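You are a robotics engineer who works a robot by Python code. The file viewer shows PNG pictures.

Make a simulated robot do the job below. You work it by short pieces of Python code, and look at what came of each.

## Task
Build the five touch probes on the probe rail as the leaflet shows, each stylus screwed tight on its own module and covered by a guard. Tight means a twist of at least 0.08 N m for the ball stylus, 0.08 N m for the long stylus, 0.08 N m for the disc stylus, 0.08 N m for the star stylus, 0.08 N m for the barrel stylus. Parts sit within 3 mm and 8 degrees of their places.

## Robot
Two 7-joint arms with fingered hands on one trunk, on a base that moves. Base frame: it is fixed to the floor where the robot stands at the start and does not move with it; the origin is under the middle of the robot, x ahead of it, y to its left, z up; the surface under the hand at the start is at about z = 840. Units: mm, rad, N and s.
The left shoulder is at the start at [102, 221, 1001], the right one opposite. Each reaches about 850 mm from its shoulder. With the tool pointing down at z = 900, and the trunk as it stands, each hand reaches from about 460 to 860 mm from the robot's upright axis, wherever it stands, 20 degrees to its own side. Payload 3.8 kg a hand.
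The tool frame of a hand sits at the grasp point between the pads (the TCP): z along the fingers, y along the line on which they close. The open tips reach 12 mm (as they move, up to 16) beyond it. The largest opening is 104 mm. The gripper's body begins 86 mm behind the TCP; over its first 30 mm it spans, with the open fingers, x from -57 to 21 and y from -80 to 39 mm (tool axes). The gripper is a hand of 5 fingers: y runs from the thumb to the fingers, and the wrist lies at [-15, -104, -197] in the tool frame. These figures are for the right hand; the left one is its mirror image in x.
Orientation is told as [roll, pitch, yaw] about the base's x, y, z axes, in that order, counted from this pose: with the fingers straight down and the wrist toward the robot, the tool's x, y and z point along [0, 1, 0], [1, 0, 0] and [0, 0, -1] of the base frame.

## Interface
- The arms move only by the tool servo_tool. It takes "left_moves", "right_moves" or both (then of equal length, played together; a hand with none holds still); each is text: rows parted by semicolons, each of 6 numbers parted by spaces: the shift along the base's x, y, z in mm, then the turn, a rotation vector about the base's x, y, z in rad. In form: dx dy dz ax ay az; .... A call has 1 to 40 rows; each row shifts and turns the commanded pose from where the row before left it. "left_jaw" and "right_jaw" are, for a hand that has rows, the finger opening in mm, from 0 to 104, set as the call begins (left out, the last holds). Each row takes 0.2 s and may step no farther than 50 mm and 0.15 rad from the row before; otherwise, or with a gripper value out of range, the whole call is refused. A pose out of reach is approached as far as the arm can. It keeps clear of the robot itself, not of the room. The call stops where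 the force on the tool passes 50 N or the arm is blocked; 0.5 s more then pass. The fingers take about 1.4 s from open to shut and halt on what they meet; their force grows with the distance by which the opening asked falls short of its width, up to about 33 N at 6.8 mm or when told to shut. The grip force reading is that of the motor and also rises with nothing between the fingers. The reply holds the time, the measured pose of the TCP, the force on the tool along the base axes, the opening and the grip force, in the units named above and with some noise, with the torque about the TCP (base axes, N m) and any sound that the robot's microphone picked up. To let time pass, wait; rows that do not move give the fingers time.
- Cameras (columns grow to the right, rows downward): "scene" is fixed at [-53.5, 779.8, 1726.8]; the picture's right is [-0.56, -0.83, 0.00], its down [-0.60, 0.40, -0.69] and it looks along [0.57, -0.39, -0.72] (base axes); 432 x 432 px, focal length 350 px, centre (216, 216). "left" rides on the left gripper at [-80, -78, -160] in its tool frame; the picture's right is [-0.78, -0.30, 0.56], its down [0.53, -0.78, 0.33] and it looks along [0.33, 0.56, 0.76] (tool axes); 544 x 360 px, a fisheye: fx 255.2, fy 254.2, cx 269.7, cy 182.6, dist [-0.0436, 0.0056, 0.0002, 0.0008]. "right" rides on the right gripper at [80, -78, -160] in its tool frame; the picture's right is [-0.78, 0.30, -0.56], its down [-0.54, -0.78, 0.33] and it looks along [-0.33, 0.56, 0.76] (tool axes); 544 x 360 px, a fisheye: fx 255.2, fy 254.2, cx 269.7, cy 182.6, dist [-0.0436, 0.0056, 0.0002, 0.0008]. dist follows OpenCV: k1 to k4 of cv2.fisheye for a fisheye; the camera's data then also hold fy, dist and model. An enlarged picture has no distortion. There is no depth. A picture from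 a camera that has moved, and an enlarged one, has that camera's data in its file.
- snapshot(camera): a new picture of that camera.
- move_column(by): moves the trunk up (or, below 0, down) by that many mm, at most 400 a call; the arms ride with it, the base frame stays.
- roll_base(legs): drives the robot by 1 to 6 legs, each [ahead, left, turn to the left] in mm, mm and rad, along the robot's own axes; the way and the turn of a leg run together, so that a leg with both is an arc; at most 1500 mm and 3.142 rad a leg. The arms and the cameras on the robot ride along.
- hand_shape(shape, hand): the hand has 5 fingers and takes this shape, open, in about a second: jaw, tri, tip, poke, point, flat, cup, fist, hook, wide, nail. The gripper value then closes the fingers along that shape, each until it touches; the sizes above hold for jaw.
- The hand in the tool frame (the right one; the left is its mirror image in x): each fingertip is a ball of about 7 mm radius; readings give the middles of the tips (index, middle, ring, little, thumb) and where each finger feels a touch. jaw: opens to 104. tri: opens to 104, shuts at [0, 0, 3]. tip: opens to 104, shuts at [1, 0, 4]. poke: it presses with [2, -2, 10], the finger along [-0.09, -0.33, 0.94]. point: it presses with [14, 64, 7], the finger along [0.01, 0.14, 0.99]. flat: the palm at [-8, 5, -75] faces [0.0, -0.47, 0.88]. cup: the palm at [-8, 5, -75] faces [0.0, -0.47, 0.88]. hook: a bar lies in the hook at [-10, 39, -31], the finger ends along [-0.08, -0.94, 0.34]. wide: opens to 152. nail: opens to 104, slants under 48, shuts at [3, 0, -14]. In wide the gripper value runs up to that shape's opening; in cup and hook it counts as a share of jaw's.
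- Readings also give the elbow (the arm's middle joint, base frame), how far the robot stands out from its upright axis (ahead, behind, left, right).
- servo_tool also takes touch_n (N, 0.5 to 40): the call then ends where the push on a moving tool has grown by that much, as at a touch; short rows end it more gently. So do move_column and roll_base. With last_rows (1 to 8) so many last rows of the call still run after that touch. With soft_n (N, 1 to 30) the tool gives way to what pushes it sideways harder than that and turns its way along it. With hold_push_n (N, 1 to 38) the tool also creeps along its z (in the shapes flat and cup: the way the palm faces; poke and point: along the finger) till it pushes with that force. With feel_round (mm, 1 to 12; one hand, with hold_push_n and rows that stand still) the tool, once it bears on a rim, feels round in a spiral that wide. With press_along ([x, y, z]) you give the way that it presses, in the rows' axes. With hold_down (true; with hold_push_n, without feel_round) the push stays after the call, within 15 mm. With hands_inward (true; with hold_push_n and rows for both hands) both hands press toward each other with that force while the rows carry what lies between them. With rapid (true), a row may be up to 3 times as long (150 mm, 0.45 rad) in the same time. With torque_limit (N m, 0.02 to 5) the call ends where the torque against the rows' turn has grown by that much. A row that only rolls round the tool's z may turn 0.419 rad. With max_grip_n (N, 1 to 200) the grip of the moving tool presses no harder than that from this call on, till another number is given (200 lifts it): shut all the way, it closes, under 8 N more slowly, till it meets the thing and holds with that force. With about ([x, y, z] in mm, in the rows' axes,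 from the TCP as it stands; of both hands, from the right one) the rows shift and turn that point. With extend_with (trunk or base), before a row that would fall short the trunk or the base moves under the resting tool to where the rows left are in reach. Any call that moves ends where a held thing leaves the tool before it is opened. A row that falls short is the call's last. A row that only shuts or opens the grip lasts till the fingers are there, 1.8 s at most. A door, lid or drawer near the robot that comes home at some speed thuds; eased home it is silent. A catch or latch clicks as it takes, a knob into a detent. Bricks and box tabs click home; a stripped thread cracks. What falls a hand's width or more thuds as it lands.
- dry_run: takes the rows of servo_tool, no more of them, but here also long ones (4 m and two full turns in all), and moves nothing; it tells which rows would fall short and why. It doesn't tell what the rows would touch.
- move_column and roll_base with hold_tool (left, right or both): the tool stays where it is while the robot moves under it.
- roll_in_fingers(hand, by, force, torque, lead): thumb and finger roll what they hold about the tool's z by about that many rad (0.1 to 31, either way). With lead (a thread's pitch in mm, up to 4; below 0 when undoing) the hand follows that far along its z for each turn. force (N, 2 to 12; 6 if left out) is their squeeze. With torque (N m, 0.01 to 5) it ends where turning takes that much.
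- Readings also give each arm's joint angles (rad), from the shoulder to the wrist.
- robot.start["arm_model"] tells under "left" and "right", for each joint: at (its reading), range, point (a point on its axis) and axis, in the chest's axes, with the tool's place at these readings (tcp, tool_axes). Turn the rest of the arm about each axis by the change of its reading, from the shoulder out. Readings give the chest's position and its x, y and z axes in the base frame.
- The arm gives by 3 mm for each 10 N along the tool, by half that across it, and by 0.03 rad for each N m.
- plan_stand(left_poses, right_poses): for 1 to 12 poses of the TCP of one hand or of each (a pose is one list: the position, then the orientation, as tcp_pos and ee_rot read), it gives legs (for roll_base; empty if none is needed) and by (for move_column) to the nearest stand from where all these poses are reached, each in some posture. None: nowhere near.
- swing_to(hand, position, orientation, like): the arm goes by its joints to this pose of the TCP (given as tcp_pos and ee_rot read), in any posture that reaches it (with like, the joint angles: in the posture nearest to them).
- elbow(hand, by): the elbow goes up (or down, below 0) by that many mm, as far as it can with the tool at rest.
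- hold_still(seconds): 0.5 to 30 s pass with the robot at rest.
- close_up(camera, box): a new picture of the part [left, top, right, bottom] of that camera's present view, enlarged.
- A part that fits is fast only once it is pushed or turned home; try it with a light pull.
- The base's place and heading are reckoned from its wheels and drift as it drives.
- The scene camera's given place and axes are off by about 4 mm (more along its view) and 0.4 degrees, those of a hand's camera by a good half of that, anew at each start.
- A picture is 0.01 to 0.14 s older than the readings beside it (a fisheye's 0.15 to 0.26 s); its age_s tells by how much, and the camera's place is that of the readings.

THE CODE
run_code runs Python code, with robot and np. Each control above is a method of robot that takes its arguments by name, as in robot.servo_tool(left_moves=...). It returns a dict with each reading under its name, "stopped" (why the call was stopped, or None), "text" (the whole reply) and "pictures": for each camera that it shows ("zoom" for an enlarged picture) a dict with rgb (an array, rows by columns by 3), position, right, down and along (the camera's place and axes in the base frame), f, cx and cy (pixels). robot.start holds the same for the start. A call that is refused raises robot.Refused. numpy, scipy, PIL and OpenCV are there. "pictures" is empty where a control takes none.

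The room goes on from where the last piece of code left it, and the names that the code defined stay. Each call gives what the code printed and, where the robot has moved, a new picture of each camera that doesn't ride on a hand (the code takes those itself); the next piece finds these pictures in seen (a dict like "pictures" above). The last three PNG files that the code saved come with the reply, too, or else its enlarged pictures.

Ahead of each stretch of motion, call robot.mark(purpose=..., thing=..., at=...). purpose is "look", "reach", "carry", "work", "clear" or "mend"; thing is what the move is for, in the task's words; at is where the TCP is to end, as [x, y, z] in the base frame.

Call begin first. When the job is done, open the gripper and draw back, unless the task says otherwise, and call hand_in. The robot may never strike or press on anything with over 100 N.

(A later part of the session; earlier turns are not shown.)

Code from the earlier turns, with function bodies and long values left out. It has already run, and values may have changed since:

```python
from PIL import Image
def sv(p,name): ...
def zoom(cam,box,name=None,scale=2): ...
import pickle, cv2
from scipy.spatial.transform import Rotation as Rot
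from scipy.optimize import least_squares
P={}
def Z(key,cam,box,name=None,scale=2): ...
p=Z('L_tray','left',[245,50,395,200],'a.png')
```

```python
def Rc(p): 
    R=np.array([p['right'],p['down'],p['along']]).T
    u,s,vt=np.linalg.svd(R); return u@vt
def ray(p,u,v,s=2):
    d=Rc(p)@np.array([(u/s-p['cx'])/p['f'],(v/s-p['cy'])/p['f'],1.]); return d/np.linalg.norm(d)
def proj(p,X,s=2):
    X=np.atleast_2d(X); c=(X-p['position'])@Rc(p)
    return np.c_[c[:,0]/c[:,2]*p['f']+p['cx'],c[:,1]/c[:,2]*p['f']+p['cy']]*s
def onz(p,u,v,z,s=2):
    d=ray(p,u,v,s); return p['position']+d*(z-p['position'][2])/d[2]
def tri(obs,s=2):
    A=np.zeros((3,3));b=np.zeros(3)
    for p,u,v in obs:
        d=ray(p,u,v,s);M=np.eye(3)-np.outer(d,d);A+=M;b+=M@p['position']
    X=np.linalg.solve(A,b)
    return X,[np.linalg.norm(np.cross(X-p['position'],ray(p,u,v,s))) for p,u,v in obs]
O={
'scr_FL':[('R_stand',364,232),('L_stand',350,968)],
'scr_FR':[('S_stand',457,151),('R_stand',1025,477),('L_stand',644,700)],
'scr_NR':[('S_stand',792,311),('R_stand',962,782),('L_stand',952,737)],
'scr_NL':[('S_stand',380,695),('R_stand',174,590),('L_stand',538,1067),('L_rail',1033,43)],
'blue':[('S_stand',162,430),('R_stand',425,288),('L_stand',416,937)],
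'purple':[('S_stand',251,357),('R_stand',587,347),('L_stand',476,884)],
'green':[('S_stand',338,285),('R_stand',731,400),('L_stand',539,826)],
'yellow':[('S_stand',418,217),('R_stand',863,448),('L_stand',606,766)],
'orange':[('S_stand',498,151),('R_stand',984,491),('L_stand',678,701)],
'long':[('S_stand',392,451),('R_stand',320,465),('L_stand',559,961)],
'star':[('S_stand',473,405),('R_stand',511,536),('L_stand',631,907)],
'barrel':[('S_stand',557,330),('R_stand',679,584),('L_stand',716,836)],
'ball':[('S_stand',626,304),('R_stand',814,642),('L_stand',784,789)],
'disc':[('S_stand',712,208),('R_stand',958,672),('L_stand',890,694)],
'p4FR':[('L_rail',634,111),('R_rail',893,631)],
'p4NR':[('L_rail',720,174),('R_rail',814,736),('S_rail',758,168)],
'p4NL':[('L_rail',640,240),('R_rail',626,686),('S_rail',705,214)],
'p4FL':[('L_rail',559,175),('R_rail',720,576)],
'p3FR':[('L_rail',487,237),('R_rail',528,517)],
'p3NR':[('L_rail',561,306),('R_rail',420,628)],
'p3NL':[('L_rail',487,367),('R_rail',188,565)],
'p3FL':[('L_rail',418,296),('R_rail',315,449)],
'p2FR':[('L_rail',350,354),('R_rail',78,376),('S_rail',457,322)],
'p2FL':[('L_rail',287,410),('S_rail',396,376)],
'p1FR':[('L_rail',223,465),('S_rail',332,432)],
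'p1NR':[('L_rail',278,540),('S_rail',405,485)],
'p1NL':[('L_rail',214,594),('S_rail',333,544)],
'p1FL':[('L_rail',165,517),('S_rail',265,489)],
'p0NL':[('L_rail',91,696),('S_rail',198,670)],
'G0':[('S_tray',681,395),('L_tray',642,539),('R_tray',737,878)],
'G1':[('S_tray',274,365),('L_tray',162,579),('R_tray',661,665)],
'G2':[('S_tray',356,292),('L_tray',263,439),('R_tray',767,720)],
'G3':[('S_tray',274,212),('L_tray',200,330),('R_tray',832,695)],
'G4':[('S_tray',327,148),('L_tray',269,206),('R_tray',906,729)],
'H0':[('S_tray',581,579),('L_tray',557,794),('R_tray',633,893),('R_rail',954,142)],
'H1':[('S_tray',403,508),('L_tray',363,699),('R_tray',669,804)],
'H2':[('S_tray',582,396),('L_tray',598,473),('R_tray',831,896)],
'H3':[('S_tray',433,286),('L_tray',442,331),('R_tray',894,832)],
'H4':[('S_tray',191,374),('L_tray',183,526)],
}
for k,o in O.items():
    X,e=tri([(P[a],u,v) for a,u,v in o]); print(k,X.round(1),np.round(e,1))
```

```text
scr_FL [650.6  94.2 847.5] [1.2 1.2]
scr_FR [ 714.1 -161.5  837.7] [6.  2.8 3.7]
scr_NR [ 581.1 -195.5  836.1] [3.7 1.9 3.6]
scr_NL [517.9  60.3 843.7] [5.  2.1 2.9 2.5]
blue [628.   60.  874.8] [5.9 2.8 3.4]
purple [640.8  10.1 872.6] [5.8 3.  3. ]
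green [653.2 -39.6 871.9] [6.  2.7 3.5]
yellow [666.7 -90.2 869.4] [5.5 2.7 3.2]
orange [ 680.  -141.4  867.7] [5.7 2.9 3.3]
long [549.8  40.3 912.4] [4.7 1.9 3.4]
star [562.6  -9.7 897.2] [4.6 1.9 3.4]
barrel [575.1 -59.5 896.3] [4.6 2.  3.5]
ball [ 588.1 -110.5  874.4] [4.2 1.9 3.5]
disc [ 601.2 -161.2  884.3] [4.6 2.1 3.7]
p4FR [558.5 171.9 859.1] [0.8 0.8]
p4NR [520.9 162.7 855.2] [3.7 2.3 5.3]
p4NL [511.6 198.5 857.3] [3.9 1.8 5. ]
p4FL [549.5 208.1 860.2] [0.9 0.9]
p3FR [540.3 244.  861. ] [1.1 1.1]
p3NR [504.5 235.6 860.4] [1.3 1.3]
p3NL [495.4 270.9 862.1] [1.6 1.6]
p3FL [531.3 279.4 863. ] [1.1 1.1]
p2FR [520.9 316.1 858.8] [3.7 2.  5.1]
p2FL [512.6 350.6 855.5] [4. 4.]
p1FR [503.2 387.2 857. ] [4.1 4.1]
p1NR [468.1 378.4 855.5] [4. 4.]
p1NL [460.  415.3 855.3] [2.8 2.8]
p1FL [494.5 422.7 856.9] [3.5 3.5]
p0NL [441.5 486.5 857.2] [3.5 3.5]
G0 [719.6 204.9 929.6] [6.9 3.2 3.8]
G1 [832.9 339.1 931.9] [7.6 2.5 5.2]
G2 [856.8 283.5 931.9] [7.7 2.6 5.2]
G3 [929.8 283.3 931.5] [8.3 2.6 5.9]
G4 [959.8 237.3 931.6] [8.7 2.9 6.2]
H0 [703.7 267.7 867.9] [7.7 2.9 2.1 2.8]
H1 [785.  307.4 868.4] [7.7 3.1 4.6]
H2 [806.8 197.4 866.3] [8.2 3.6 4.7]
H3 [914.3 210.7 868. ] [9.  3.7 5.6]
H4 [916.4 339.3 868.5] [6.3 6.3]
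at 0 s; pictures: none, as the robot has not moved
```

```python
def corr(p,c):
    # c: 3 rot (cam axes), 3 shift (cam axes)
    R=Rc(p); q=dict(p); R2=R@Rot.from_rotvec(c[:3]).as_matrix()
    q['position']=p['position']+R@c[3:]; q['right'],q['down'],q['along']=R2.T; return q
keys=list(O); X0=np.array([tri([(P[a],u,v) for a,u,v in O[k]])[0] for k in keys])
groups=[[k for k in keys if k.startswith('scr')],['blue','purple','green','yellow','orange'],[k for k in keys if k[0]=='p' and k[1].isdigit()],[k for k in keys if k[0]=='G'],[k for k in keys if k[0]=='H']]
def res(x):
    C={'S':x[:6],'L':x[6:12],'R':x[12:18]}; X=x[18:].reshape(-1,3); r=[]
    Q={k:corr(P[k],C[k[0]]) for k in P}
    for i,k in enumerate(keys):
        for a,u,v in O[k]: r+=list((proj(Q[a],X[i])[0]-[u,v])/1.2)
    for g in groups:
        z=np.array([X[keys.index(k),2] for k in g]); r+=list((z-z.mean())/0.1)
    r+=list(C['S'][:3]/0.007)+list(C['S'][3:]/[4,4,7])
    for c in 'LR': r+=list(C[c][:3]/0.0045)+list(C[c][3:]/[2.3,2.3,3])
    return np.array(r)
s=least_squares(res,np.r_[np.zeros(18),X0.ravel()],x_scale='jac')
print(s.cost, len(s.fun), s.x[:18].reshape(3,6).round(4))
cov=np.linalg.inv(s.jac.T@s.jac); sd=np.sqrt(np.diag(cov))
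W={k:s.x[18+3*i:21+3*i] for i,k in enumerate(keys)}
for i,k in enumerate(keys): print(k,W[k].round(1),sd[18+3*i:21+3*i].round(1))
C0={'S':s.x[:6],'L':s.x[6:12],'R':s.x[12:18]}
print(np.abs(s.fun).max())
```

```text
29.084444819262593 262 [[ 1.0200e-02 -1.9000e-03  1.2000e-03  1.7220e-01  2.4233e+00 -4.3901e+00]
 [ 0.0000e+00  5.0000e-04  2.0000e-03  8.4350e-01 -1.3141e+00 -4.5365e+00]
 [-1.9000e-03  2.0000e-04 -3.0000e-04 -1.9401e+00 -1.5253e+00  2.7004e+00]]
scr_FL [646.2  92.  855. ] [2.7 2.  3.6]
scr_FR [ 706.6 -154.4  855. ] [3.1 2.8 3.6]
scr_NR [ 576.1 -186.3  855. ] [2.6 2.9 3.6]
scr_NL [516.2  60.3 855. ] [2.2 1.9 3.6]
blue [626.2  59.5 884.5] [2.6 2.  3.4]
purple [637.8  11.  884.5] [2.6 2.1 3.4]
green [649.4 -37.6 884.5] [2.7 2.2 3.4]
yellow [661.3 -85.8 884.5] [2.8 2.4 3.4]
orange [ 673.2 -134.8  884.5] [2.9 2.7 3.4]
long [548.5  40.3 922.7] [2.2 1.9 3.2]
star [560.4  -8.2 909.3] [2.3 2.1 3.3]
barrel [572.  -56.3 909.8] [2.4 2.2 3.3]
ball [ 583.9 -105.1  890.1] [2.5 2.5 3.5]
disc [ 595.7 -153.3  901.5] [2.6 2.7 3.4]
p4FR [556.9 169.2 864. ] [2.3 1.8 3.5]
p4NR [521.2 160.7 863.9] [2.2 1.8 3.5]
p4NL [512.2 196.4 864. ] [2.2 1.8 3.5]
p4FL [548.4 205.2 864. ] [2.3 1.8 3.5]
p3FR [539.5 241.1 864. ] [2.3 1.9 3.5]
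p3NR [503.8 232.6 864. ] [2.2 1.8 3.5]
p3NL [494.9 268.4 864. ] [2.1 1.9 3.5]
p3FL [530.9 277.3 864. ] [2.2 1.9 3.5]
p2FR [522.1 313.1 864. ] [2.2 2.  3.5]
p2FL [513.2 348.7 864. ] [2.2 2.1 3.5]
p1FR [504.3 385.1 864. ] [2.2 2.3 3.5]
p1NR [468.8 376.4 864. ] [2.1 2.2 3.5]
p1NL [460.7 413.3 863.9] [2.1 2.3 3.5]
p1FL [495.6 420.7 864. ] [2.2 2.4 3.5]
p0NL [442.7 484.4 864. ] [2.2 2.7 3.5]
G0 [719.8 202.4 934.9] [2.9 2.  3.2]
G1 [835.  336.9 934.9] [3.5 2.4 3.2]
G2 [859.1 281.1 934.9] [3.7 2.3 3.2]
G3 [931.9 281.1 934.9] [4.1 2.4 3.2]
G4 [962.2 235.  934.9] [4.3 2.4 3.2]
H0 [703.7 264.9 872.5] [2.9 2.1 3.5]
H1 [786.1 304.9 872.5] [3.3 2.3 3.5]
H2 [806.3 195.3 872.5] [3.4 2.1 3.5]
H3 [915.2 208.4 872.5] [4.1 2.3 3.5]
H4 [922.4 336.7 872.5] [4.2 2.5 3.5]
2.252708953521605
at 0 s; pictures: none, as the robot has not moved
```

```python
p=Z('S_all','scene',[200,120,432,432],'a.png',2)
print(p['f'],p['cx'],p['cy'],p['rgb'].shape)
Q={k:corr(P[k],C0[k[0]]) for k in P}
print('edge',onz(Q['L_rail'],245,1088,840).round(0),onz(Q['L_rail'],1088,508,840).round(0),onz(Q['R_stand'],0,961,840).round(0),onz(Q['R_stand'],1000,1078,840).round(0))
print('back',onz(Q['L_tray'],0,578,840).round(0),onz(Q['L_tray'],510,0,840).round(0),onz(Q['L_stand'],275,566,840).round(0))
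print('tray',[onz(Q['L_tray'],u,v,850).round(0) for u,v in [(66,565),(362,228),(947,565),(488,1012)]])
print('leaflet',onz(Q['R_tray'],119,544,840))
S=corr(robot.start['pictures']['scene'],C0['S'])
print('leaflet',[onz(S,u,v,842,1).round(0) for u,v in [(177,268),(51,367)]])
Z('S_hand','scene',[205,110,295,200],'b.png')
Z('S_hand2','scene',[332,40,432,140],'c.png')
```

```text
484.2 132.9 132.9 (432, 432, 3)
edge [307. 485. 840.] [391. 140. 840.] [416.  34. 840.] [ 489. -253.  840.]
back [1018.  440.  840.] [1098.  101.  840.] [1175. -173.  840.]
tray [array([981., 401., 850.]), array([1029.,  208.,  850.]), array([709., 131., 850.]), array([661., 323., 850.])]
leaflet [731.69183109 568.05841405 840.        ]
leaflet [array([545., 526., 842.]), array([457., 935., 842.])]
at 0 s; pictures: a.png, b.png, c.png
```

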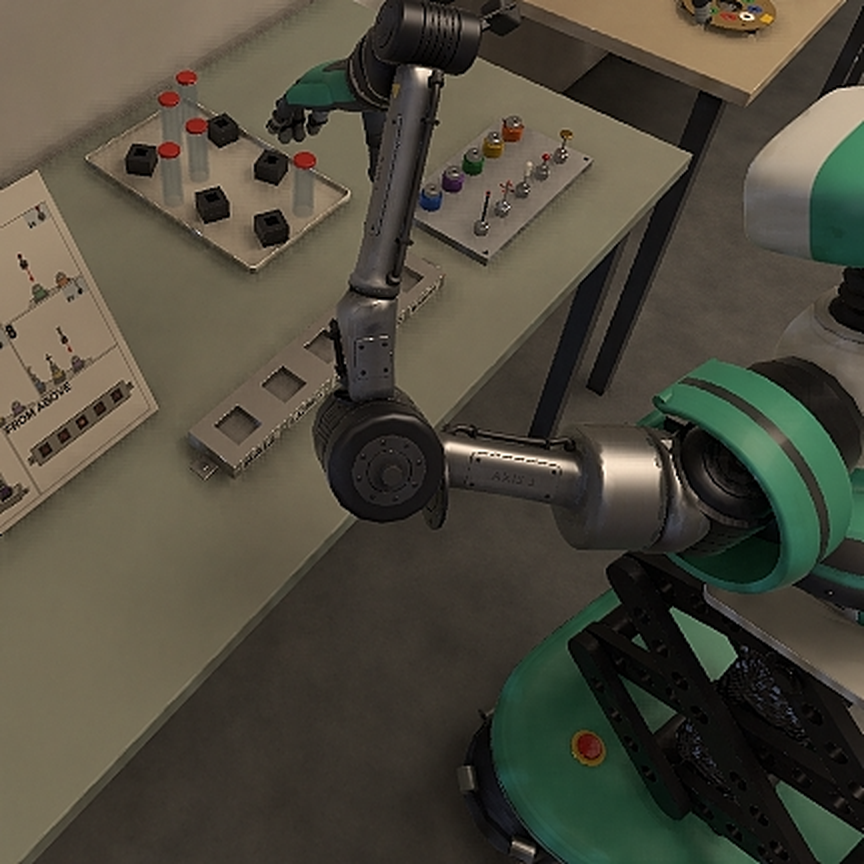

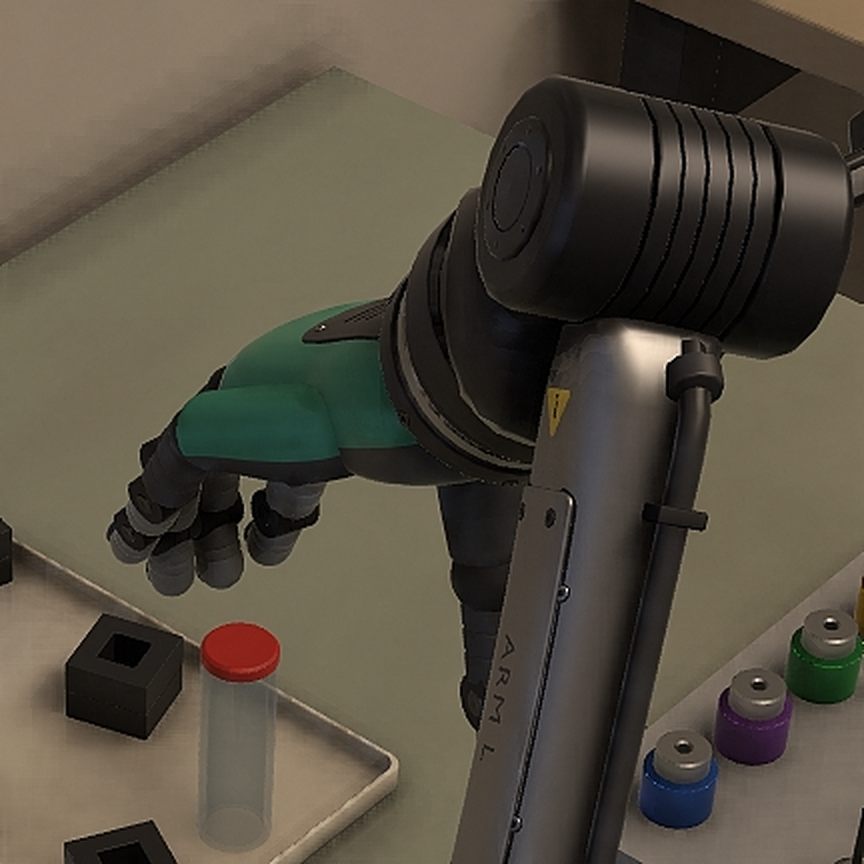

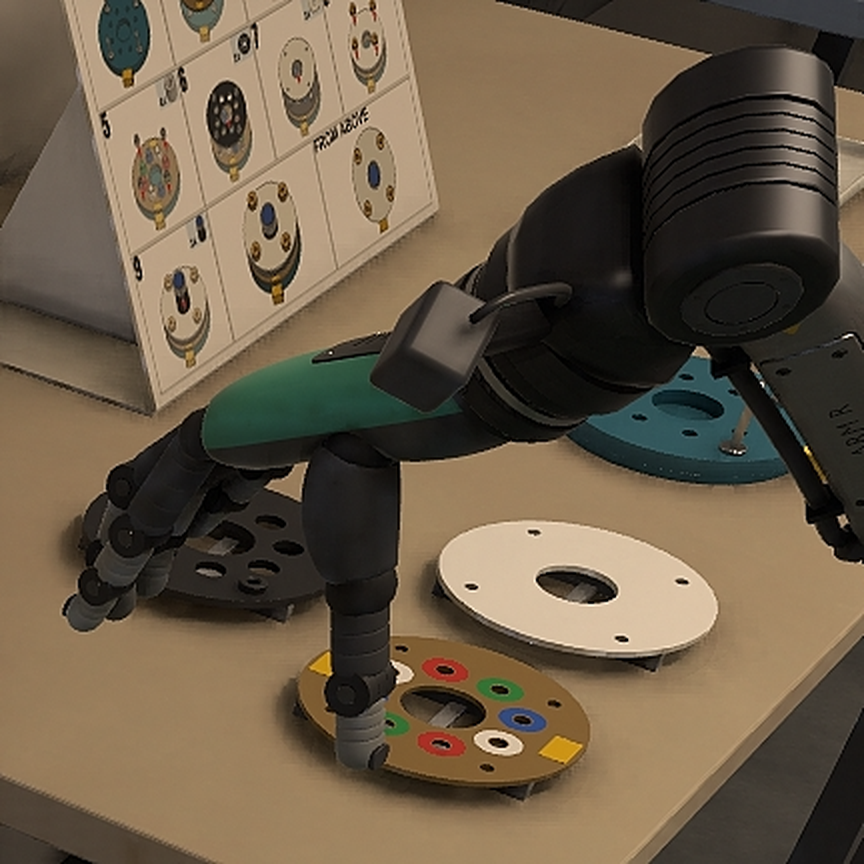

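```python
def fproj(p,X):
    # fisheye/full projection to raw pixels
    c=(np.atleast_2d(X)-p['position'])@Rc(p)
    if p.get('model')=='fisheye':
        r=np.hypot(c[:,0],c[:,1]); th=np.arctan2(r,c[:,2]); k=p['dist']
        td=th*(1+k[0]*th**2+k[1]*th**4+k[2]*th**6+k[3]*th**8)
        return np.c_[p['f']*td*c[:,0]/r+p['cx'],p['fy']*td*c[:,1]/r+p['cy']]
    return np.c_[c[:,0]/c[:,2]*p['f']+p['cx'],c[:,1]/c[:,2]*p['f']+p['cy']]
def ZA(key,cam,X,half,name=None,scale=2):
    p=robot.snapshot(camera=cam)['pictures'][cam]
    u,v=fproj(p,X)[0]; h,w=p['rgb'].shape[:2]
    u=min(max(u,half),w-half); v=min(max(v,half),h-half)
    return Z(key,cam,[round(u-half),round(v-half),round(u+half),round(v+half)],name,scale)
ZA('L_h01','left',[740,260,870],45,'a.png')
ZA('R_mod','right',[600,20,875],36,'b.png')
ZA('S_mod','scene',[590,15,875],22,'c.png')
for k in ['L_h01','R_mod','S_mod']: print(P[k]['f'],P[k]['cx'],P[k]['cy'],P[k]['rgb'].shape)
```

```text
1343.2 -80.8 531.7 (544, 544, 3)
1320.7 1079.4 327.6 (544, 544, 3)
3433.2 -520.4 490.9 (432, 432, 3)
at 0 s; pictures: a.png, b.png, c.png
```

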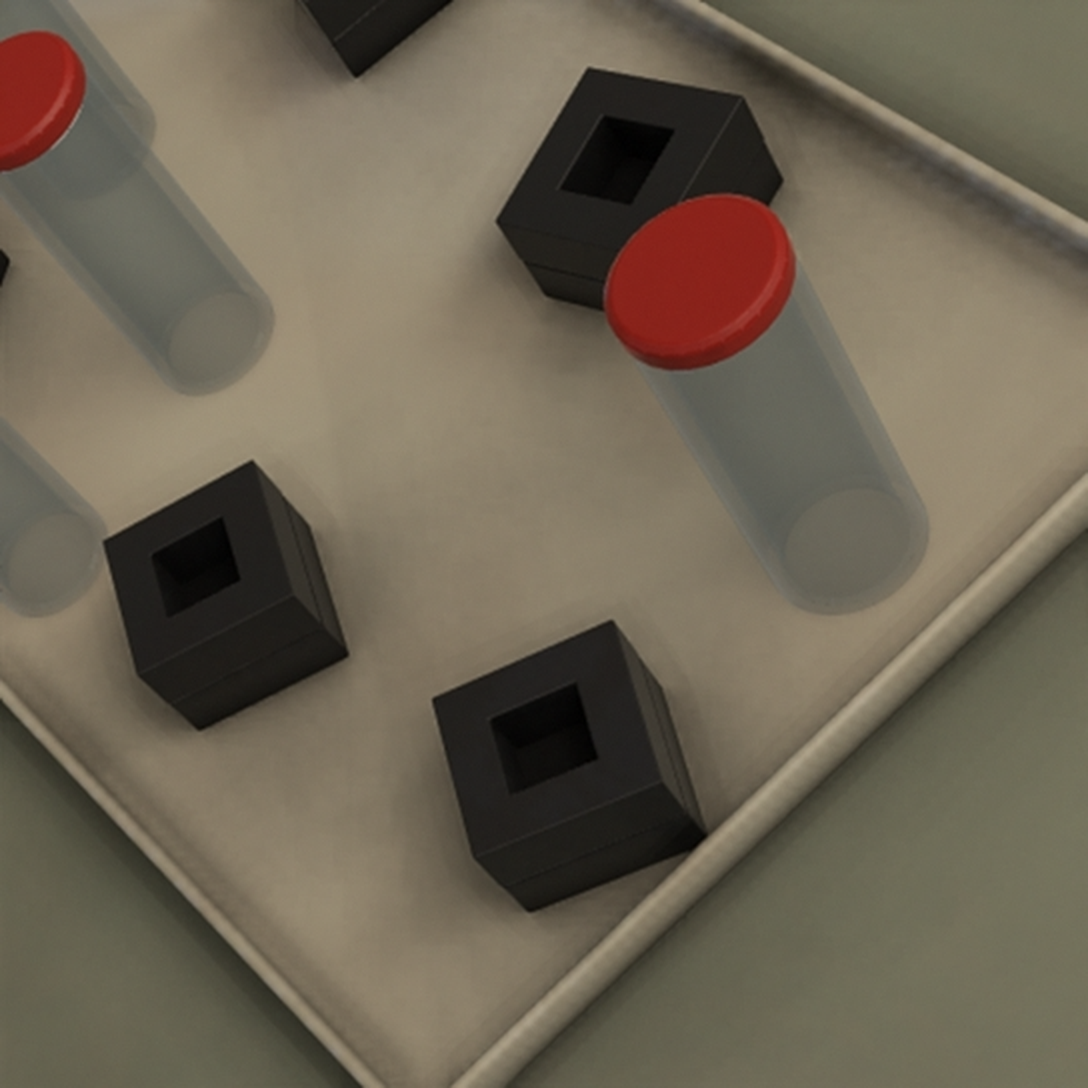

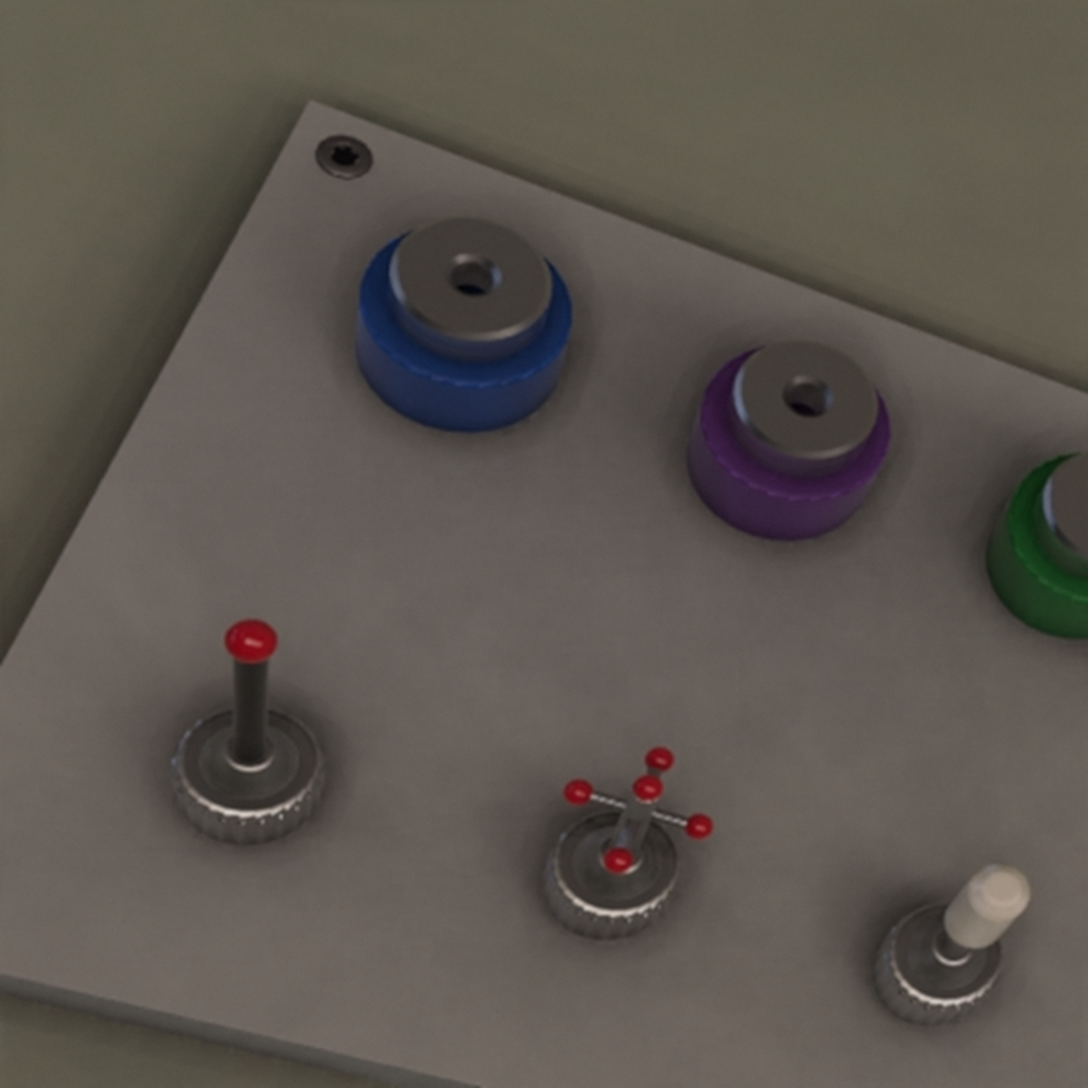

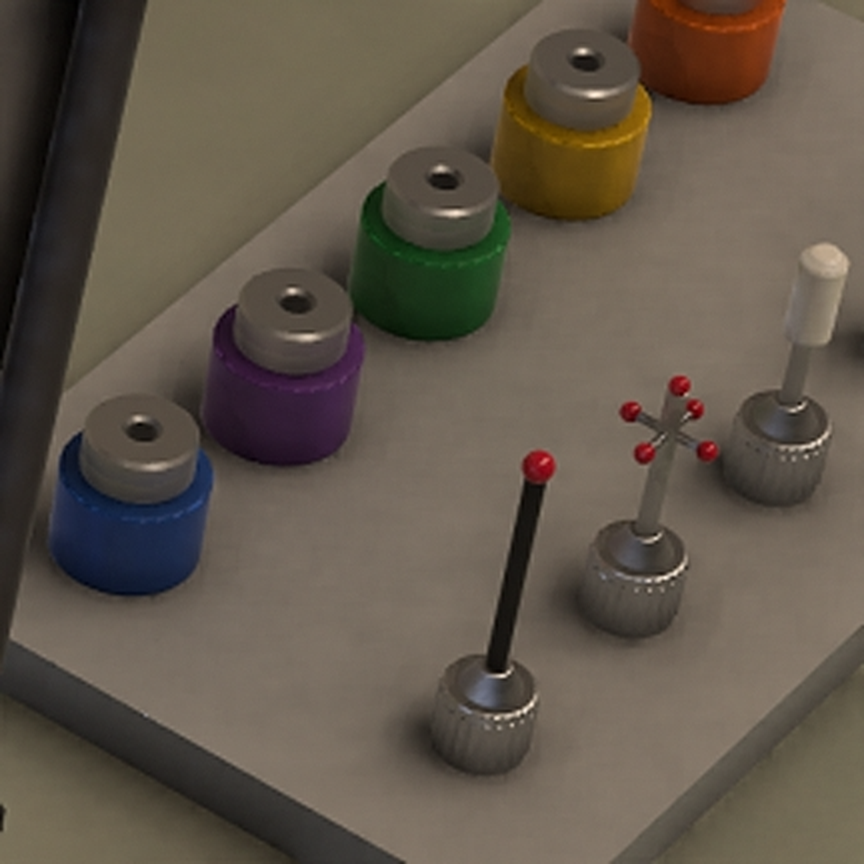

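```python
def CQ(k): return corr(P[k],C0[k[0]])
def sqfit(pts):
    pts=np.array(pts)[:,:2]; c=pts.mean(0); d=pts-c
    a=np.arctan2(d[:,1],d[:,0]); yaw=np.angle(np.exp(4j*(a-np.pi/4)).sum())/4
    return c.round(1),round(np.linalg.norm(d,axis=1).mean()*2**.5,2),round(np.degrees(yaw),1)
q=CQ('L_h01')
for nm,pts in dict(H0=[(432,698),(612,620),(659,778),(475,858)],H0h=[(489,716),(579,683),(599,760),(509,794)],H1=[(104,541),(252,460),(290,595),(138,674)],H1h=[(149,557),(225,517),(241,580),(166,617)],H2h=[(605,115),(675,127),(631,204),(560,190)]).items():
    print(nm,sqfit([onz(q,u,v,872.5) for u,v in pts]))
def hgt(q,top,uv):
    zs=np.arange(820,960,0.1); e=np.linalg.norm(proj(q,np.c_[np.tile(top[:2],(len(zs),1)),zs])-uv,axis=1); return round(zs[e.argmin()],1),round(e.min(),1)
print('H0 bottom',hgt(q,onz(q,475,858,872.5),(528,912)),hgt(q,onz(q,138,674,872.5),(199,730)))
print('H2',[onz(q,u,v,872.5).round(1) for u,v in [(589,68),(742,96),(497,220)]])
q=CQ('S_tray')
for nm,pts in dict(H0=[(529,561),(605,544),(635,596),(558,615)],H1=[(351,494),(425,475),(456,522),(381,543)],H2=[(565,364),(633,383),(601,429),(530,409)],H3=[(384,282),(442,256),(485,289),(425,315)],H4=[(165,347),(238,354),(219,402),(143,393)]).items():
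    print(nm,sqfit([onz(q,u,v,872.5) for u,v in pts]))
def circ(c,r,z,n=48):
    a=np.linspace(0,2*np.pi,n+1); return np.c_[c[0]+r*np.cos(a),c[1]+r*np.sin(a),np.full(n+1,z)]
def sq(c,s,yaw,z):
    a=yaw+np.pi/4+np.arange(5)*np.pi/2; return np.c_[c[0]+s/2**.5*np.cos(a),c[1]+s/2**.5*np.sin(a),np.full(5,z)]
def over(q,polys,name,s=2,col=(0,255,255),gain=1.0,crop=None):
    im=np.asarray(Image.fromarray(np.asarray(q['rgb']).astype('uint8')).resize((q['rgb'].shape[1]*s,q['rgb'].shape[0]*s),Image.LANCZOS)).copy()
    if gain!=1: im=(255*(im/255.)**(1/gain)).astype('uint8')
    for pl in polys:
        uv=proj(q,pl,s)-0.5
        if np.abs(uv).max()>1e5: continue
        if len(uv)==1: cv2.circle(im,tuple(int(x) for x in (uv[0]*16).round()),48,col,1,cv2.LINE_AA,4)
        else: cv2.polylines(im,[(uv*16).round().astype(np.int32)],False,col,1,cv2.LINE_AA,4)
    if crop is not None: im=im[crop[1]:crop[3],crop[0]:crop[2]]
    Image.fromarray(im).save(name)
pl=[]
for k in ['blue','purple','green']: pl+=[circ(W[k],15,855),circ(W[k],15,875),circ(W[k],11,884.5),circ(W[k],2.5,884.5)]
for k in ['long','star','barrel']: pl+=[circ(W[k],10,855),circ(W[k],10,870)]
over(CQ('S_mod'),pl,'a.png'); over(CQ('R_mod'),pl,'b.png')
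pl=[]
for k in ['G0','G2','G1']: pl+=[circ(W[k],14,934.9),circ(W[k],14,843),circ(W[k],11.5,843)]
over(CQ('L_h01'),pl,'c.png')
```

```text
H0 (array([704. , 264.9]), np.float64(35.19), np.float64(-12.9))
H0h (array([703.9, 264.8]), np.float64(17.07), np.float64(-15.3))
H1 (array([785.7, 305.2]), np.float64(35.09), np.float64(-10.7))
H1h (array([785.5, 305.2]), np.float64(16.85), np.float64(-11.4))
H2h (array([806.3, 195.6]), np.float64(16.63), np.float64(31.7))
H0 bottom (np.float64(846.0), np.float64(0.4)) (np.float64(845.4), np.float64(0.6))
H2 [array([830.2, 189.6, 872.5]), array([800.2, 171.7, 872.5]), array([812.3, 219.9, 872.5])]
H0 (array([703.5, 264.8]), np.float64(35.45), np.float64(-14.1))
H1 (array([785.6, 304.7]), np.float64(35.18), np.float64(-10.4))
H2 (array([805.8, 195.2]), np.float64(35.74), np.float64(31.4))
H3 (array([915.1, 207.5]), np.float64(34.02), np.float64(3.7))
H4 (array([921.3, 337.1]), np.float64(35.49), np.float64(-44.0))
at 0 s; pictures: a.png, b.png, c.png
```

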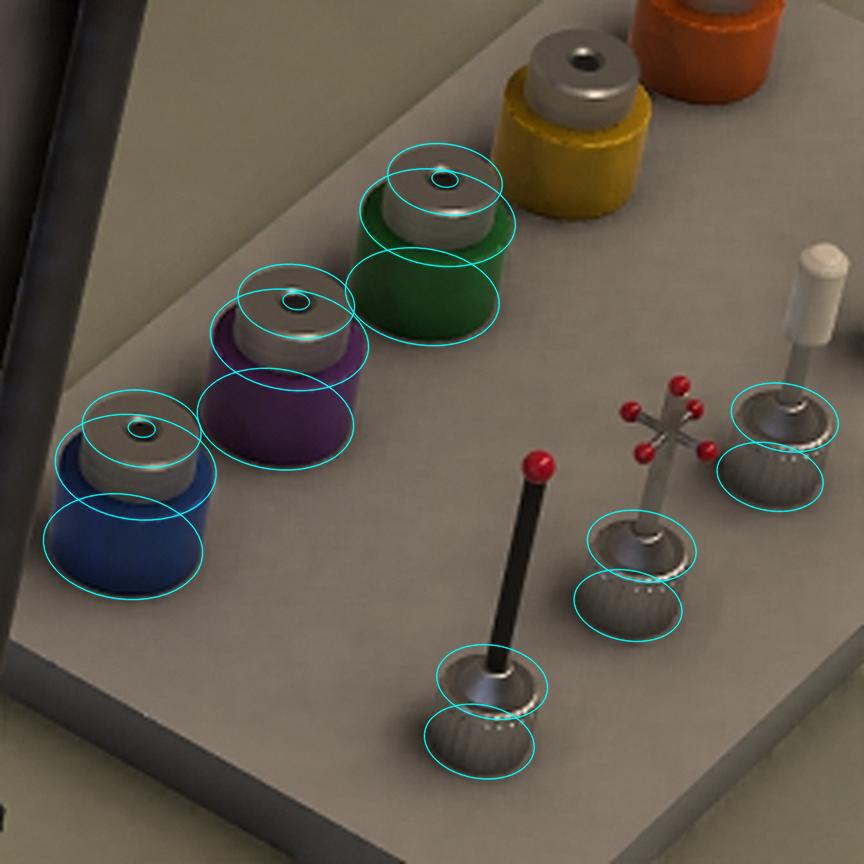

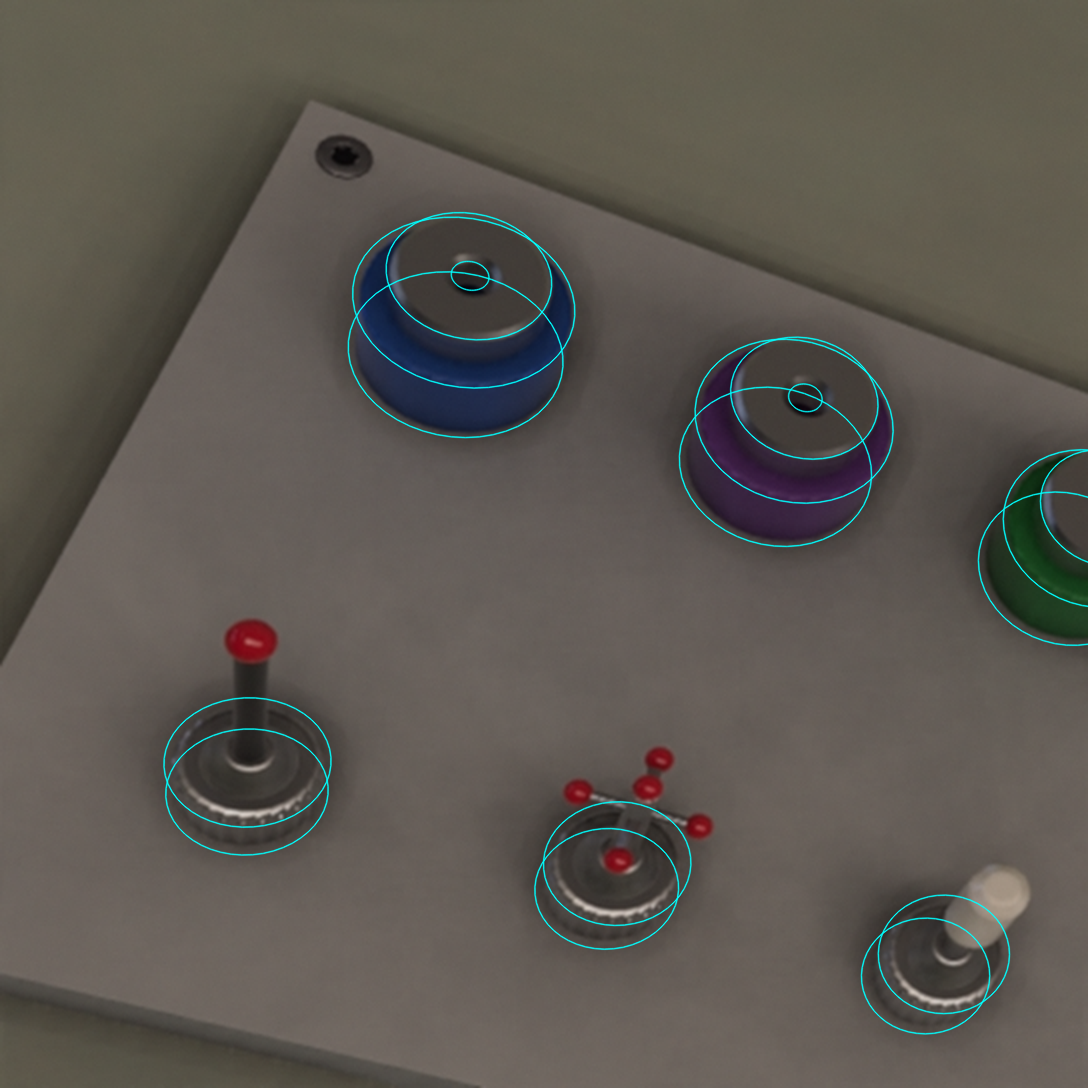

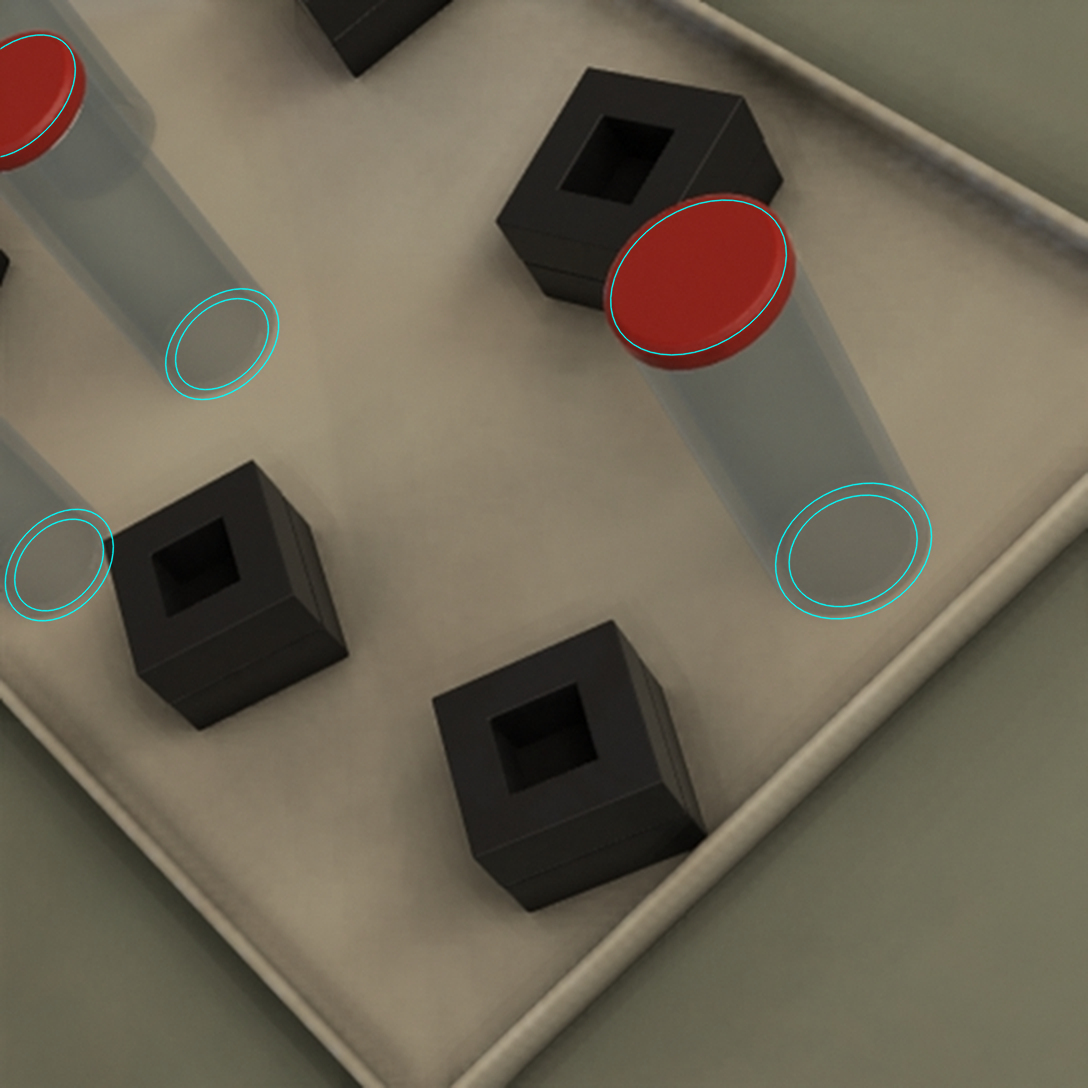

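```python
AM=robot.start['arm_model']
R0=np.array([[0,1,0],[1,0,0],[0,0,-1.]]).T
def Rof(rpy): return Rot.from_euler('xyz',rpy).as_matrix()@R0
def rpyof(R): return Rot.from_matrix(R@R0.T).as_euler('xyz')
def fk(h,q):
    m=AM[h]; R=np.eye(3); t=np.zeros(3); pts=[]; axs=[]
    for i in range(7):
        a=np.array(m['axis'][i]); a=a/np.linalg.norm(a); p=np.array(m['point'][i])
        pts.append(R@p+t); axs.append(R@a)
        Ri=Rot.from_rotvec(a*(q[i]-m['at'][i])).as_matrix()
        t=R@(p-Ri@p)+t; R=R@Ri
    return R@np.array(m['tcp'])+t,R@np.array(m['tool_axes']).T,np.array(pts),np.array(axs)
def ik(h,pos,Rt,chest,q0=None,marg=0.03):
    cp,cR=chest; pc=cR.T@(np.array(pos)-cp); Rt_=cR.T@Rt
    rg=np.array(AM[h]['range']); q0=np.clip(np.array(AM[h]['at'] if q0 is None else q0),rg[:,0]+marg+1e-3,rg[:,1]-marg-1e-3)
    def f(q):
        p,R,_,_=fk(h,q); return np.r_[p-pc,200*Rot.from_matrix(R@Rt_.T).as_rotvec(),0.3*(q-q0)]
    def J(q):
        p,R,pts,ax=fk(h,q); return np.r_[np.cross(ax,p-pts).T,200*ax.T,0.3*np.eye(7)]
    s=least_squares(f,q0,J,bounds=(rg[:,0]+marg,rg[:,1]-marg),max_nfev=60)
    return s.x,np.linalg.norm(s.fun[:6]),cR@fk(h,s.x)[2][3]+cp
st=robot.start
CH0=(np.array(st['chest position']),np.array(st['chest axes']).T)
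def chest_at(x,y,th,ch=CH0):
    Rz=Rot.from_euler('z',th).as_matrix(); return Rz@ch[0]+[x,y,0],Rz@ch[1]
TH=np.radians(13.7); U=np.array([np.cos(TH),np.sin(TH),0]); V=np.array([-np.sin(TH),np.cos(TH),0])
pk=[np.array([534.7,182.9,864])+V*74*(4-i) for i in range(5)]
d=np.radians
Lposes=[[704,265,865,0,0,d(-13.5)],[785.7,305,865,0,0,d(-100)],[806,195,865,0,0,d(-58)],[915,208,865,0,0,d(-86)],[921,337,865,0,0,d(-44)],[962,235,925,0,0,0],[pk[0][0],pk[0][1],870,0,0,TH],[pk[4][0],pk[4][1],870,0,0,TH],[pk[4][0],pk[4][1],1040,0,0,TH],[pk[0][0],pk[0][1],1040,0,0,TH]]
Rposes=[[673,-135,870,0,0,TH],[596,-153,865,0,0,TH],[pk[0][0],pk[0][1],900,0,0,TH+0.5],[pk[4][0],pk[4][1],900,0,0,TH]]
import time; t=time.time()
print(robot.plan_stand(left_poses=[[float(x) for x in p] for p in Lposes],right_poses=[[float(x) for x in p] for p in Rposes])['text']); print(time.time()-t)
print(robot.plan_stand(left_poses=[[float(x) for x in p] for p in Lposes])['text'])
for uv in [(0,0),(60,60),(100,60),(140,60),(180,60)]:
    b=U*uv[0]+V*uv[1]; ch=chest_at(b[0],b[1],TH)
    print(uv,[round(ik('left',p[:3],Rof(p[3:]),ch)[1]) for p in Lposes],[round(ik('right',p[:3],Rof(p[3:]),ch)[1]) for p in Rposes])
print(time.time()-t)
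```

```text
legs: None
by: None
0.3472113609313965
legs: None
by: None
(0, 0) [0, 114, 67, 176, 147, 146, 0, 0, 0, 0] [0, 0, 44, 0]
(60, 60) [0, 77, 36, 143, 106, 113, 0, 0, 0, 0] [0, 0, 0, 0]
(100, 60) [0, 50, 10, 116, 78, 85, 0, 0, 0, 0] [0, 0, 0, 0]
(140, 60) [0, 24, 0, 90, 50, 57, 12, 0, 0, 0] [0, 5, 0, 0]
(180, 60) [0, 0, 0, 64, 23, 31, 36, 0, 0, 0] [0, 25, 0, 0]
3.552424430847168
at 0 s; pictures: scene
```

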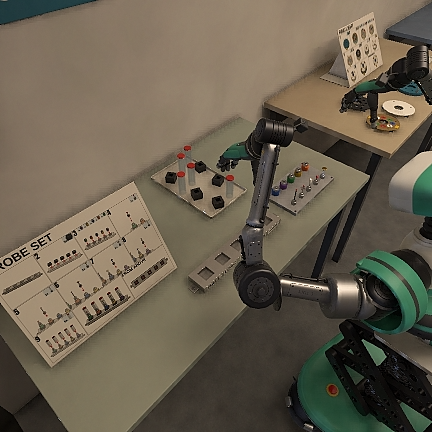

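```python
def rod(a,t):
    K=np.array([[0,-a[2],a[1]],[a[2],0,-a[0]],[-a[1],a[0],0]]); return np.eye(3)+np.sin(t)*K+(1-np.cos(t))*K@K
AMn={h:dict(ax=np.array([np.array(a)/np.linalg.norm(a) for a in AM[h]['axis']]),pt=np.array(AM[h]['point']),at=np.array(AM[h]['at']),tcp=np.array(AM[h]['tcp']),TA=np.array(AM[h]['tool_axes']).T,rg=np.array(AM[h]['range'])) for h in AM}
def fk(h,q):
    m=AMn[h]; R=np.eye(3); t=np.zeros(3); pts=np.zeros((7,3)); axs=np.zeros((7,3))
    for i in range(7):
        a=m['ax'][i]; p=m['pt'][i]; pts[i]=R@p+t; axs[i]=R@a
        Ri=rod(a,q[i]-m['at'][i]); t=R@(p-Ri@p)+t; R=R@Ri
    return R@m['tcp']+t,R@m['TA'],pts,axs
def logR(R):
    return cv2.Rodrigues(R)[0].ravel()
def ik(h,pos,Rt,chest,q0=None,marg=0.03,it=40):
    cp,cR=chest; pc=cR.T@(np.array(pos)-cp); Rt_=cR.T@Rt; rg=AMn[h]['rg']; lo=rg[:,0]+marg; hi=rg[:,1]-marg
    q=np.clip(np.array(AMn[h]['at'] if q0 is None else q0,float),lo,hi)
    for k in range(it):
        p,R,pts,ax=fk(h,q); e=np.r_[pc-p,200*logR(Rt_@R.T)]; n=np.linalg.norm(e)
        if n<0.05: break
        J=np.r_[np.cross(ax,p-pts).T,200*ax.T]; act=np.ones(7,bool)
        for _ in range(3):
            Ja=J*act; dq=Ja.T@np.linalg.solve(Ja@Ja.T+np.eye(6)*(4+min(n,100)*8),e)
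            bad=act&(((q>=hi-1e-6)&(dq>0))|((q<=lo+1e-6)&(dq<0)))
            if not bad.any(): break
            act&=~bad
        q=np.clip(q+dq*min(1,0.4/np.abs(dq).max()),lo,hi)
    return q,n,cR@pts[3]+cp
for h in ['left','right']:
    p,R,pts,ax=fk(h,AMn[h]['at']); print(h,'wrist in tool',((pts[5]-p)@R).round(0),np.linalg.norm(pts[3]-pts[1]),np.linalg.norm(pts[5]-pts[3]))
Hs=[(703.8,264.8,-13.6),(785.7,305,-10.6),(806,195.4,31.5),(915.1,207.8,3.7),(921.6,337,-44)]
Gs=[W['G%d'%i][:2] for i in range(5)]
def ok(h,xy,z,yaw,ch): return ik(h,[xy[0],xy[1],z],Rof([0,0,d(yaw)]),ch)[1]
def rep(bu,bv,hd,h='left'):
    b=U*bu+V*bv; ch=chest_at(b[0],b[1],d(hd)); s='%s u%d v%d h%d | '%(h,bu,bv,hd)
    for i,H in enumerate(Hs): s+='H%d:'%i+','.join('%d'%(H[2]+k*90) for k in (-2,-1,0,1) if ok(h,H,866,H[2]+k*90,ch)<1)+' '
    s+='| G4:'+','.join('%d'%y for y in range(-60,61,30) if ok(h,Gs[4],920,y,ch)<1)
    for i in range(5): s+=' p%d:'%i+','.join('%d'%(13.7+k*90) for k in (-2,-1,0,1) if ok(h,pk[i],875,13.7+k*90,ch)<1 and ok(h,pk[i],1040,13.7+k*90,ch)<1)
    print(s)
t=time.time()
for bu in (140,180,220,260):
    for bv in (-140,-40,60): rep(bu,bv,13.7)
for bu in (180,220,260):
    for bv in (160,260): rep(bu,bv,13.7,'right')
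print(time.time()-t)
```

```text
left wrist in tool [  15. -104. -197.] 293.579154573345 329.33396423691255
right wrist in tool [ -15. -105. -197.] 293.48137930710357 329.23796864881785
left u140 v-140 h13 | H0:-103,-13,76 H1:-10,79 H2:-58,31 H3:3 H4: | G4: p0:13 p1:-76,13 p2:-76,13 p3:-76 p4:-76
left u140 v-40 h13 | H0:-103,-13,76 H1:-10,79 H2:-58,31 H3:3 H4: | G4: p0:-76,13 p1:-76 p2:-76 p3:-76 p4:-76
left u140 v60 h13 | H0:-103,-13,76 H1:-10,79 H2:-58,31 H3: H4: | G4: p0:-76 p1:-76 p2:-76 p3:-76,13 p4:-76,13
left u180 v-140 h13 | H0:-103,-13,76 H1:-10,79 H2:-58,31,121 H3:3 H4:46 | G4:0,30 p0:-76,13,103 p1:13 p2:-76 p3:-76 p4:-76
left u180 v-40 h13 | H0:-103,-13,76 H1:-100,-10,79 H2:-58,31 H3:3 H4:46 | G4: p0:-76,13 p1:-76 p2:-76 p3:-76 p4:-166,-76
left u180 v60 h13 | H0:-103,-13,76 H1:-100,-10,79 H2:-58,31 H3:3 H4: | G4: p0:-76 p1:-76 p2:-76 p3:-166,-76 p4:-166,-76,13
left u220 v-140 h13 | H0:-103,-13,76 H1:-100,-10,79 H2:-58,31,121 H3:3,93 H4:46 | G4:-30,0,30,60 p0:-76,13,103 p1:-76,13 p2:-76 p3:-76 p4:-76
left u220 v-40 h13 | H0:-103,-13,76 H1:-100,-10,79 H2:-58,31,121 H3:3 H4:-44,46 | G4:-30,0,30 p0:-76 p1:-76 p2:-76 p3:-76 p4:-166,-76
left u220 v60 h13 | H0:-103,-13,76 H1:-100,-10,79 H2:-58,31 H3:3 H4:-44,46 | G4: p0:-76 p1:-76 p2:-76 p3:-166,-76 p4:-166,-76,13
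left u260 v-140 h13 | H0:-103,-13,76 H1:-100,-10,79 H2:-148,-58,31,121 H3:-86,3,93 H4:-44,46 | G4:-30,0,30,60 p0:-76,13 p1:-76 p2:-76 p3:-76 p4:
left u260 v-40 h13 | H0:-103,-13,76 H1:-100,-10,79 H2:-148,-58,31,121 H3:-86,3,93 H4:-44,46 | G4:-30,0,30,60 p0:-76 p1:-76 p2:-76 p3: p4:-166
left u260 v60 h13 | H0:-103,-13,76 H1:-100,-10,79 H2:-58,31 H3:3 H4:-44,46 | G4:-30,0,30 p0:-76 p1: p2: p3:-166 p4:-166,-76
right u180 v160 h13 | H0:-103,-13 H1:-10 H2:-58,31 H3:3 H4: | G4:0 p0:13 p1:13 p2:13 p3: p4:
right u180 v260 h13 | H0:-103,-13 H1:-100,-10 H2:-58,31 H3:3 H4: | G4:0 p0:13 p1:13 p2: p3: p4:
right u220 v160 h13 | H0:-103,-13 H1:-100,-10 H2:-58,31 H3:3 H4: | G4:-30,0,30 p0:13,103 p1:13,103 p2:13 p3: p4:
right u220 v260 h13 | H0:-103,-13 H1:-100,-10 H2:-58,31 H3:3 H4:-44 | G4:-30,0 p0:13 p1:13 p2: p3: p4:
right u260 v160 h13 | H0:-103,-13 H1:-100,-10 H2:-148,-58,31 H3:-86,3 H4:-44,46 | G4:-60,-30,0,30 p0:13,103 p1:13,103 p2:13,103 p3: p4:
right u260 v260 h13 | H0:-103,-13 H1:-100,-10 H2:-148,-58,31 H3:-86,3 H4:-44 | G4:-60,-30,0 p0:13,103 p1: p2: p3: p4:
9.555383920669556
at 0 s; pictures: none, as the robot has not moved
```

```python
def PS(L=None,R=None):
    kw={}
    if L: kw['left_poses']=[[float(x) for x in p] for p in L]
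    if R: kw['right_poses']=[[float(x) for x in p] for p in R]
    r=robot.plan_stand(**kw); return r['legs'],r['by']
for x in (340,380,420,460,780,800,820,850,880,910,940):
    print(x,PS([[x,221,866,0,0,0]]),PS([[x,221,1070,0,0,0]]),round(ik('left',[x,221,866],R0,CH0)[1]),round(ik('left',[x,221,1070],R0,CH0)[1]))
for x in (350,850,900,950):
    print(robot.dry_run(left_moves='%f %f %f 0 0 0'%(x-503,221-316,866-1134))['text'])
```

```text
340 ([], 200.0) ([], 0.0) 74 0
380 ([[-75.0, 0.0, 0.0]], 0.0) ([], 0.0) 49 0
420 ([], -100.0) ([], 0.0) 24 0
460 ([], 0.0) ([], 0.0) 0 0
780 ([[75.0, 0.0, 0.0]], 0.0) ([[150.0, 0.0, 0.0]], 0.0) 0 11
800 ([[150.0, 0.0, 0.0]], 0.0) ([[225.0, 0.0, 0.0]], 0.0) 0 27
820 ([[150.0, 0.0, 0.0]], 0.0) ([[225.0, 0.0, 0.0]], 0.0) 0 40
850 ([[150.0, 0.0, 0.0]], 0.0) ([[225.0, 0.0, 0.0]], 0.0) 24 58
880 ([[225.0, 0.0, 0.0]], 0.0) ([[225.0, -75.0, 0.0], [0.0, 0.0, -0.262]], 0.0) 47 78
910 ([[225.0, 0.0, 0.0]], 0.0) ([[300.0, 0.0, 0.0]], 100.0) 69 97
940 ([[225.0, -75.0, 0.0], [0.0, 0.0, -0.262]], 0.0) ([[300.0, 0.0, 0.0]], 100.0) 92 119
left hand would fall short: row 1 (row 1: joint 4 at its end (1 is at the shoulder); short by 110.0 mm and 0.0 rad; the last pose is in reach with the trunk moved by 200.0 mm; with extend_with the robot looks for a place from which the rows are in reach)
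left fingertips at the last pose, as now bent (base frame): [[408.0, 215.0, 863.0], [409.0, 232.0, 862.0], [410.0, 249.0, 866.0], [407.0, 264.0, 885.0], [291.0, 221.0, 864.0]]
left hand would fall short: row 1 (row 1: the arm is stretched; short by 37.0 mm and 0.0 rad; the last pose is in reach with the trunk moved by -100.0 mm; with extend_with the robot looks for a place from which the rows are in reach)
left fingertips at the last pose, as now bent (base frame): [[908.0, 215.0, 863.0], [909.0, 232.0, 862.0], [910.0, 249.0, 866.0], [907.0, 264.0, 885.0], [791.0, 221.0, 864.0]]
left hand would fall short: row 1 (row 1: the arm is stretched; short by 103.0 mm and 0.0 rad; no clear posture reaches the last pose from here; it does with the base 200.0 mm ahead and 0.0 to the left; with extend_with the robot looks for a place from which the rows are in reach)
left fingertips at the last pose, as now bent (base frame): [[958.0, 215.0, 863.0], [959.0, 232.0, 862.0], [960.0, 249.0, 866.0], [957.0, 264.0, 885.0], [841.0, 221.0, 864.0]]
left hand would fall short: row 1 (row 1: the arm is stretched; short by 165.0 mm and 0.0 rad; no clear posture reaches the last pose from here; it does with the base 200.0 mm ahead and 0.0 to the left; with extend_with the robot looks for a place from which the rows are in reach)
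left fingertips at the last pose, as now bent (base frame): [[1008.0, 215.0, 863.0], [1009.0, 232.0, 862.0], [1010.0, 249.0, 866.0], [1007.0, 264.0, 885.0], [891.0, 221.0, 864.0]]
at 0 s; pictures: scene
```

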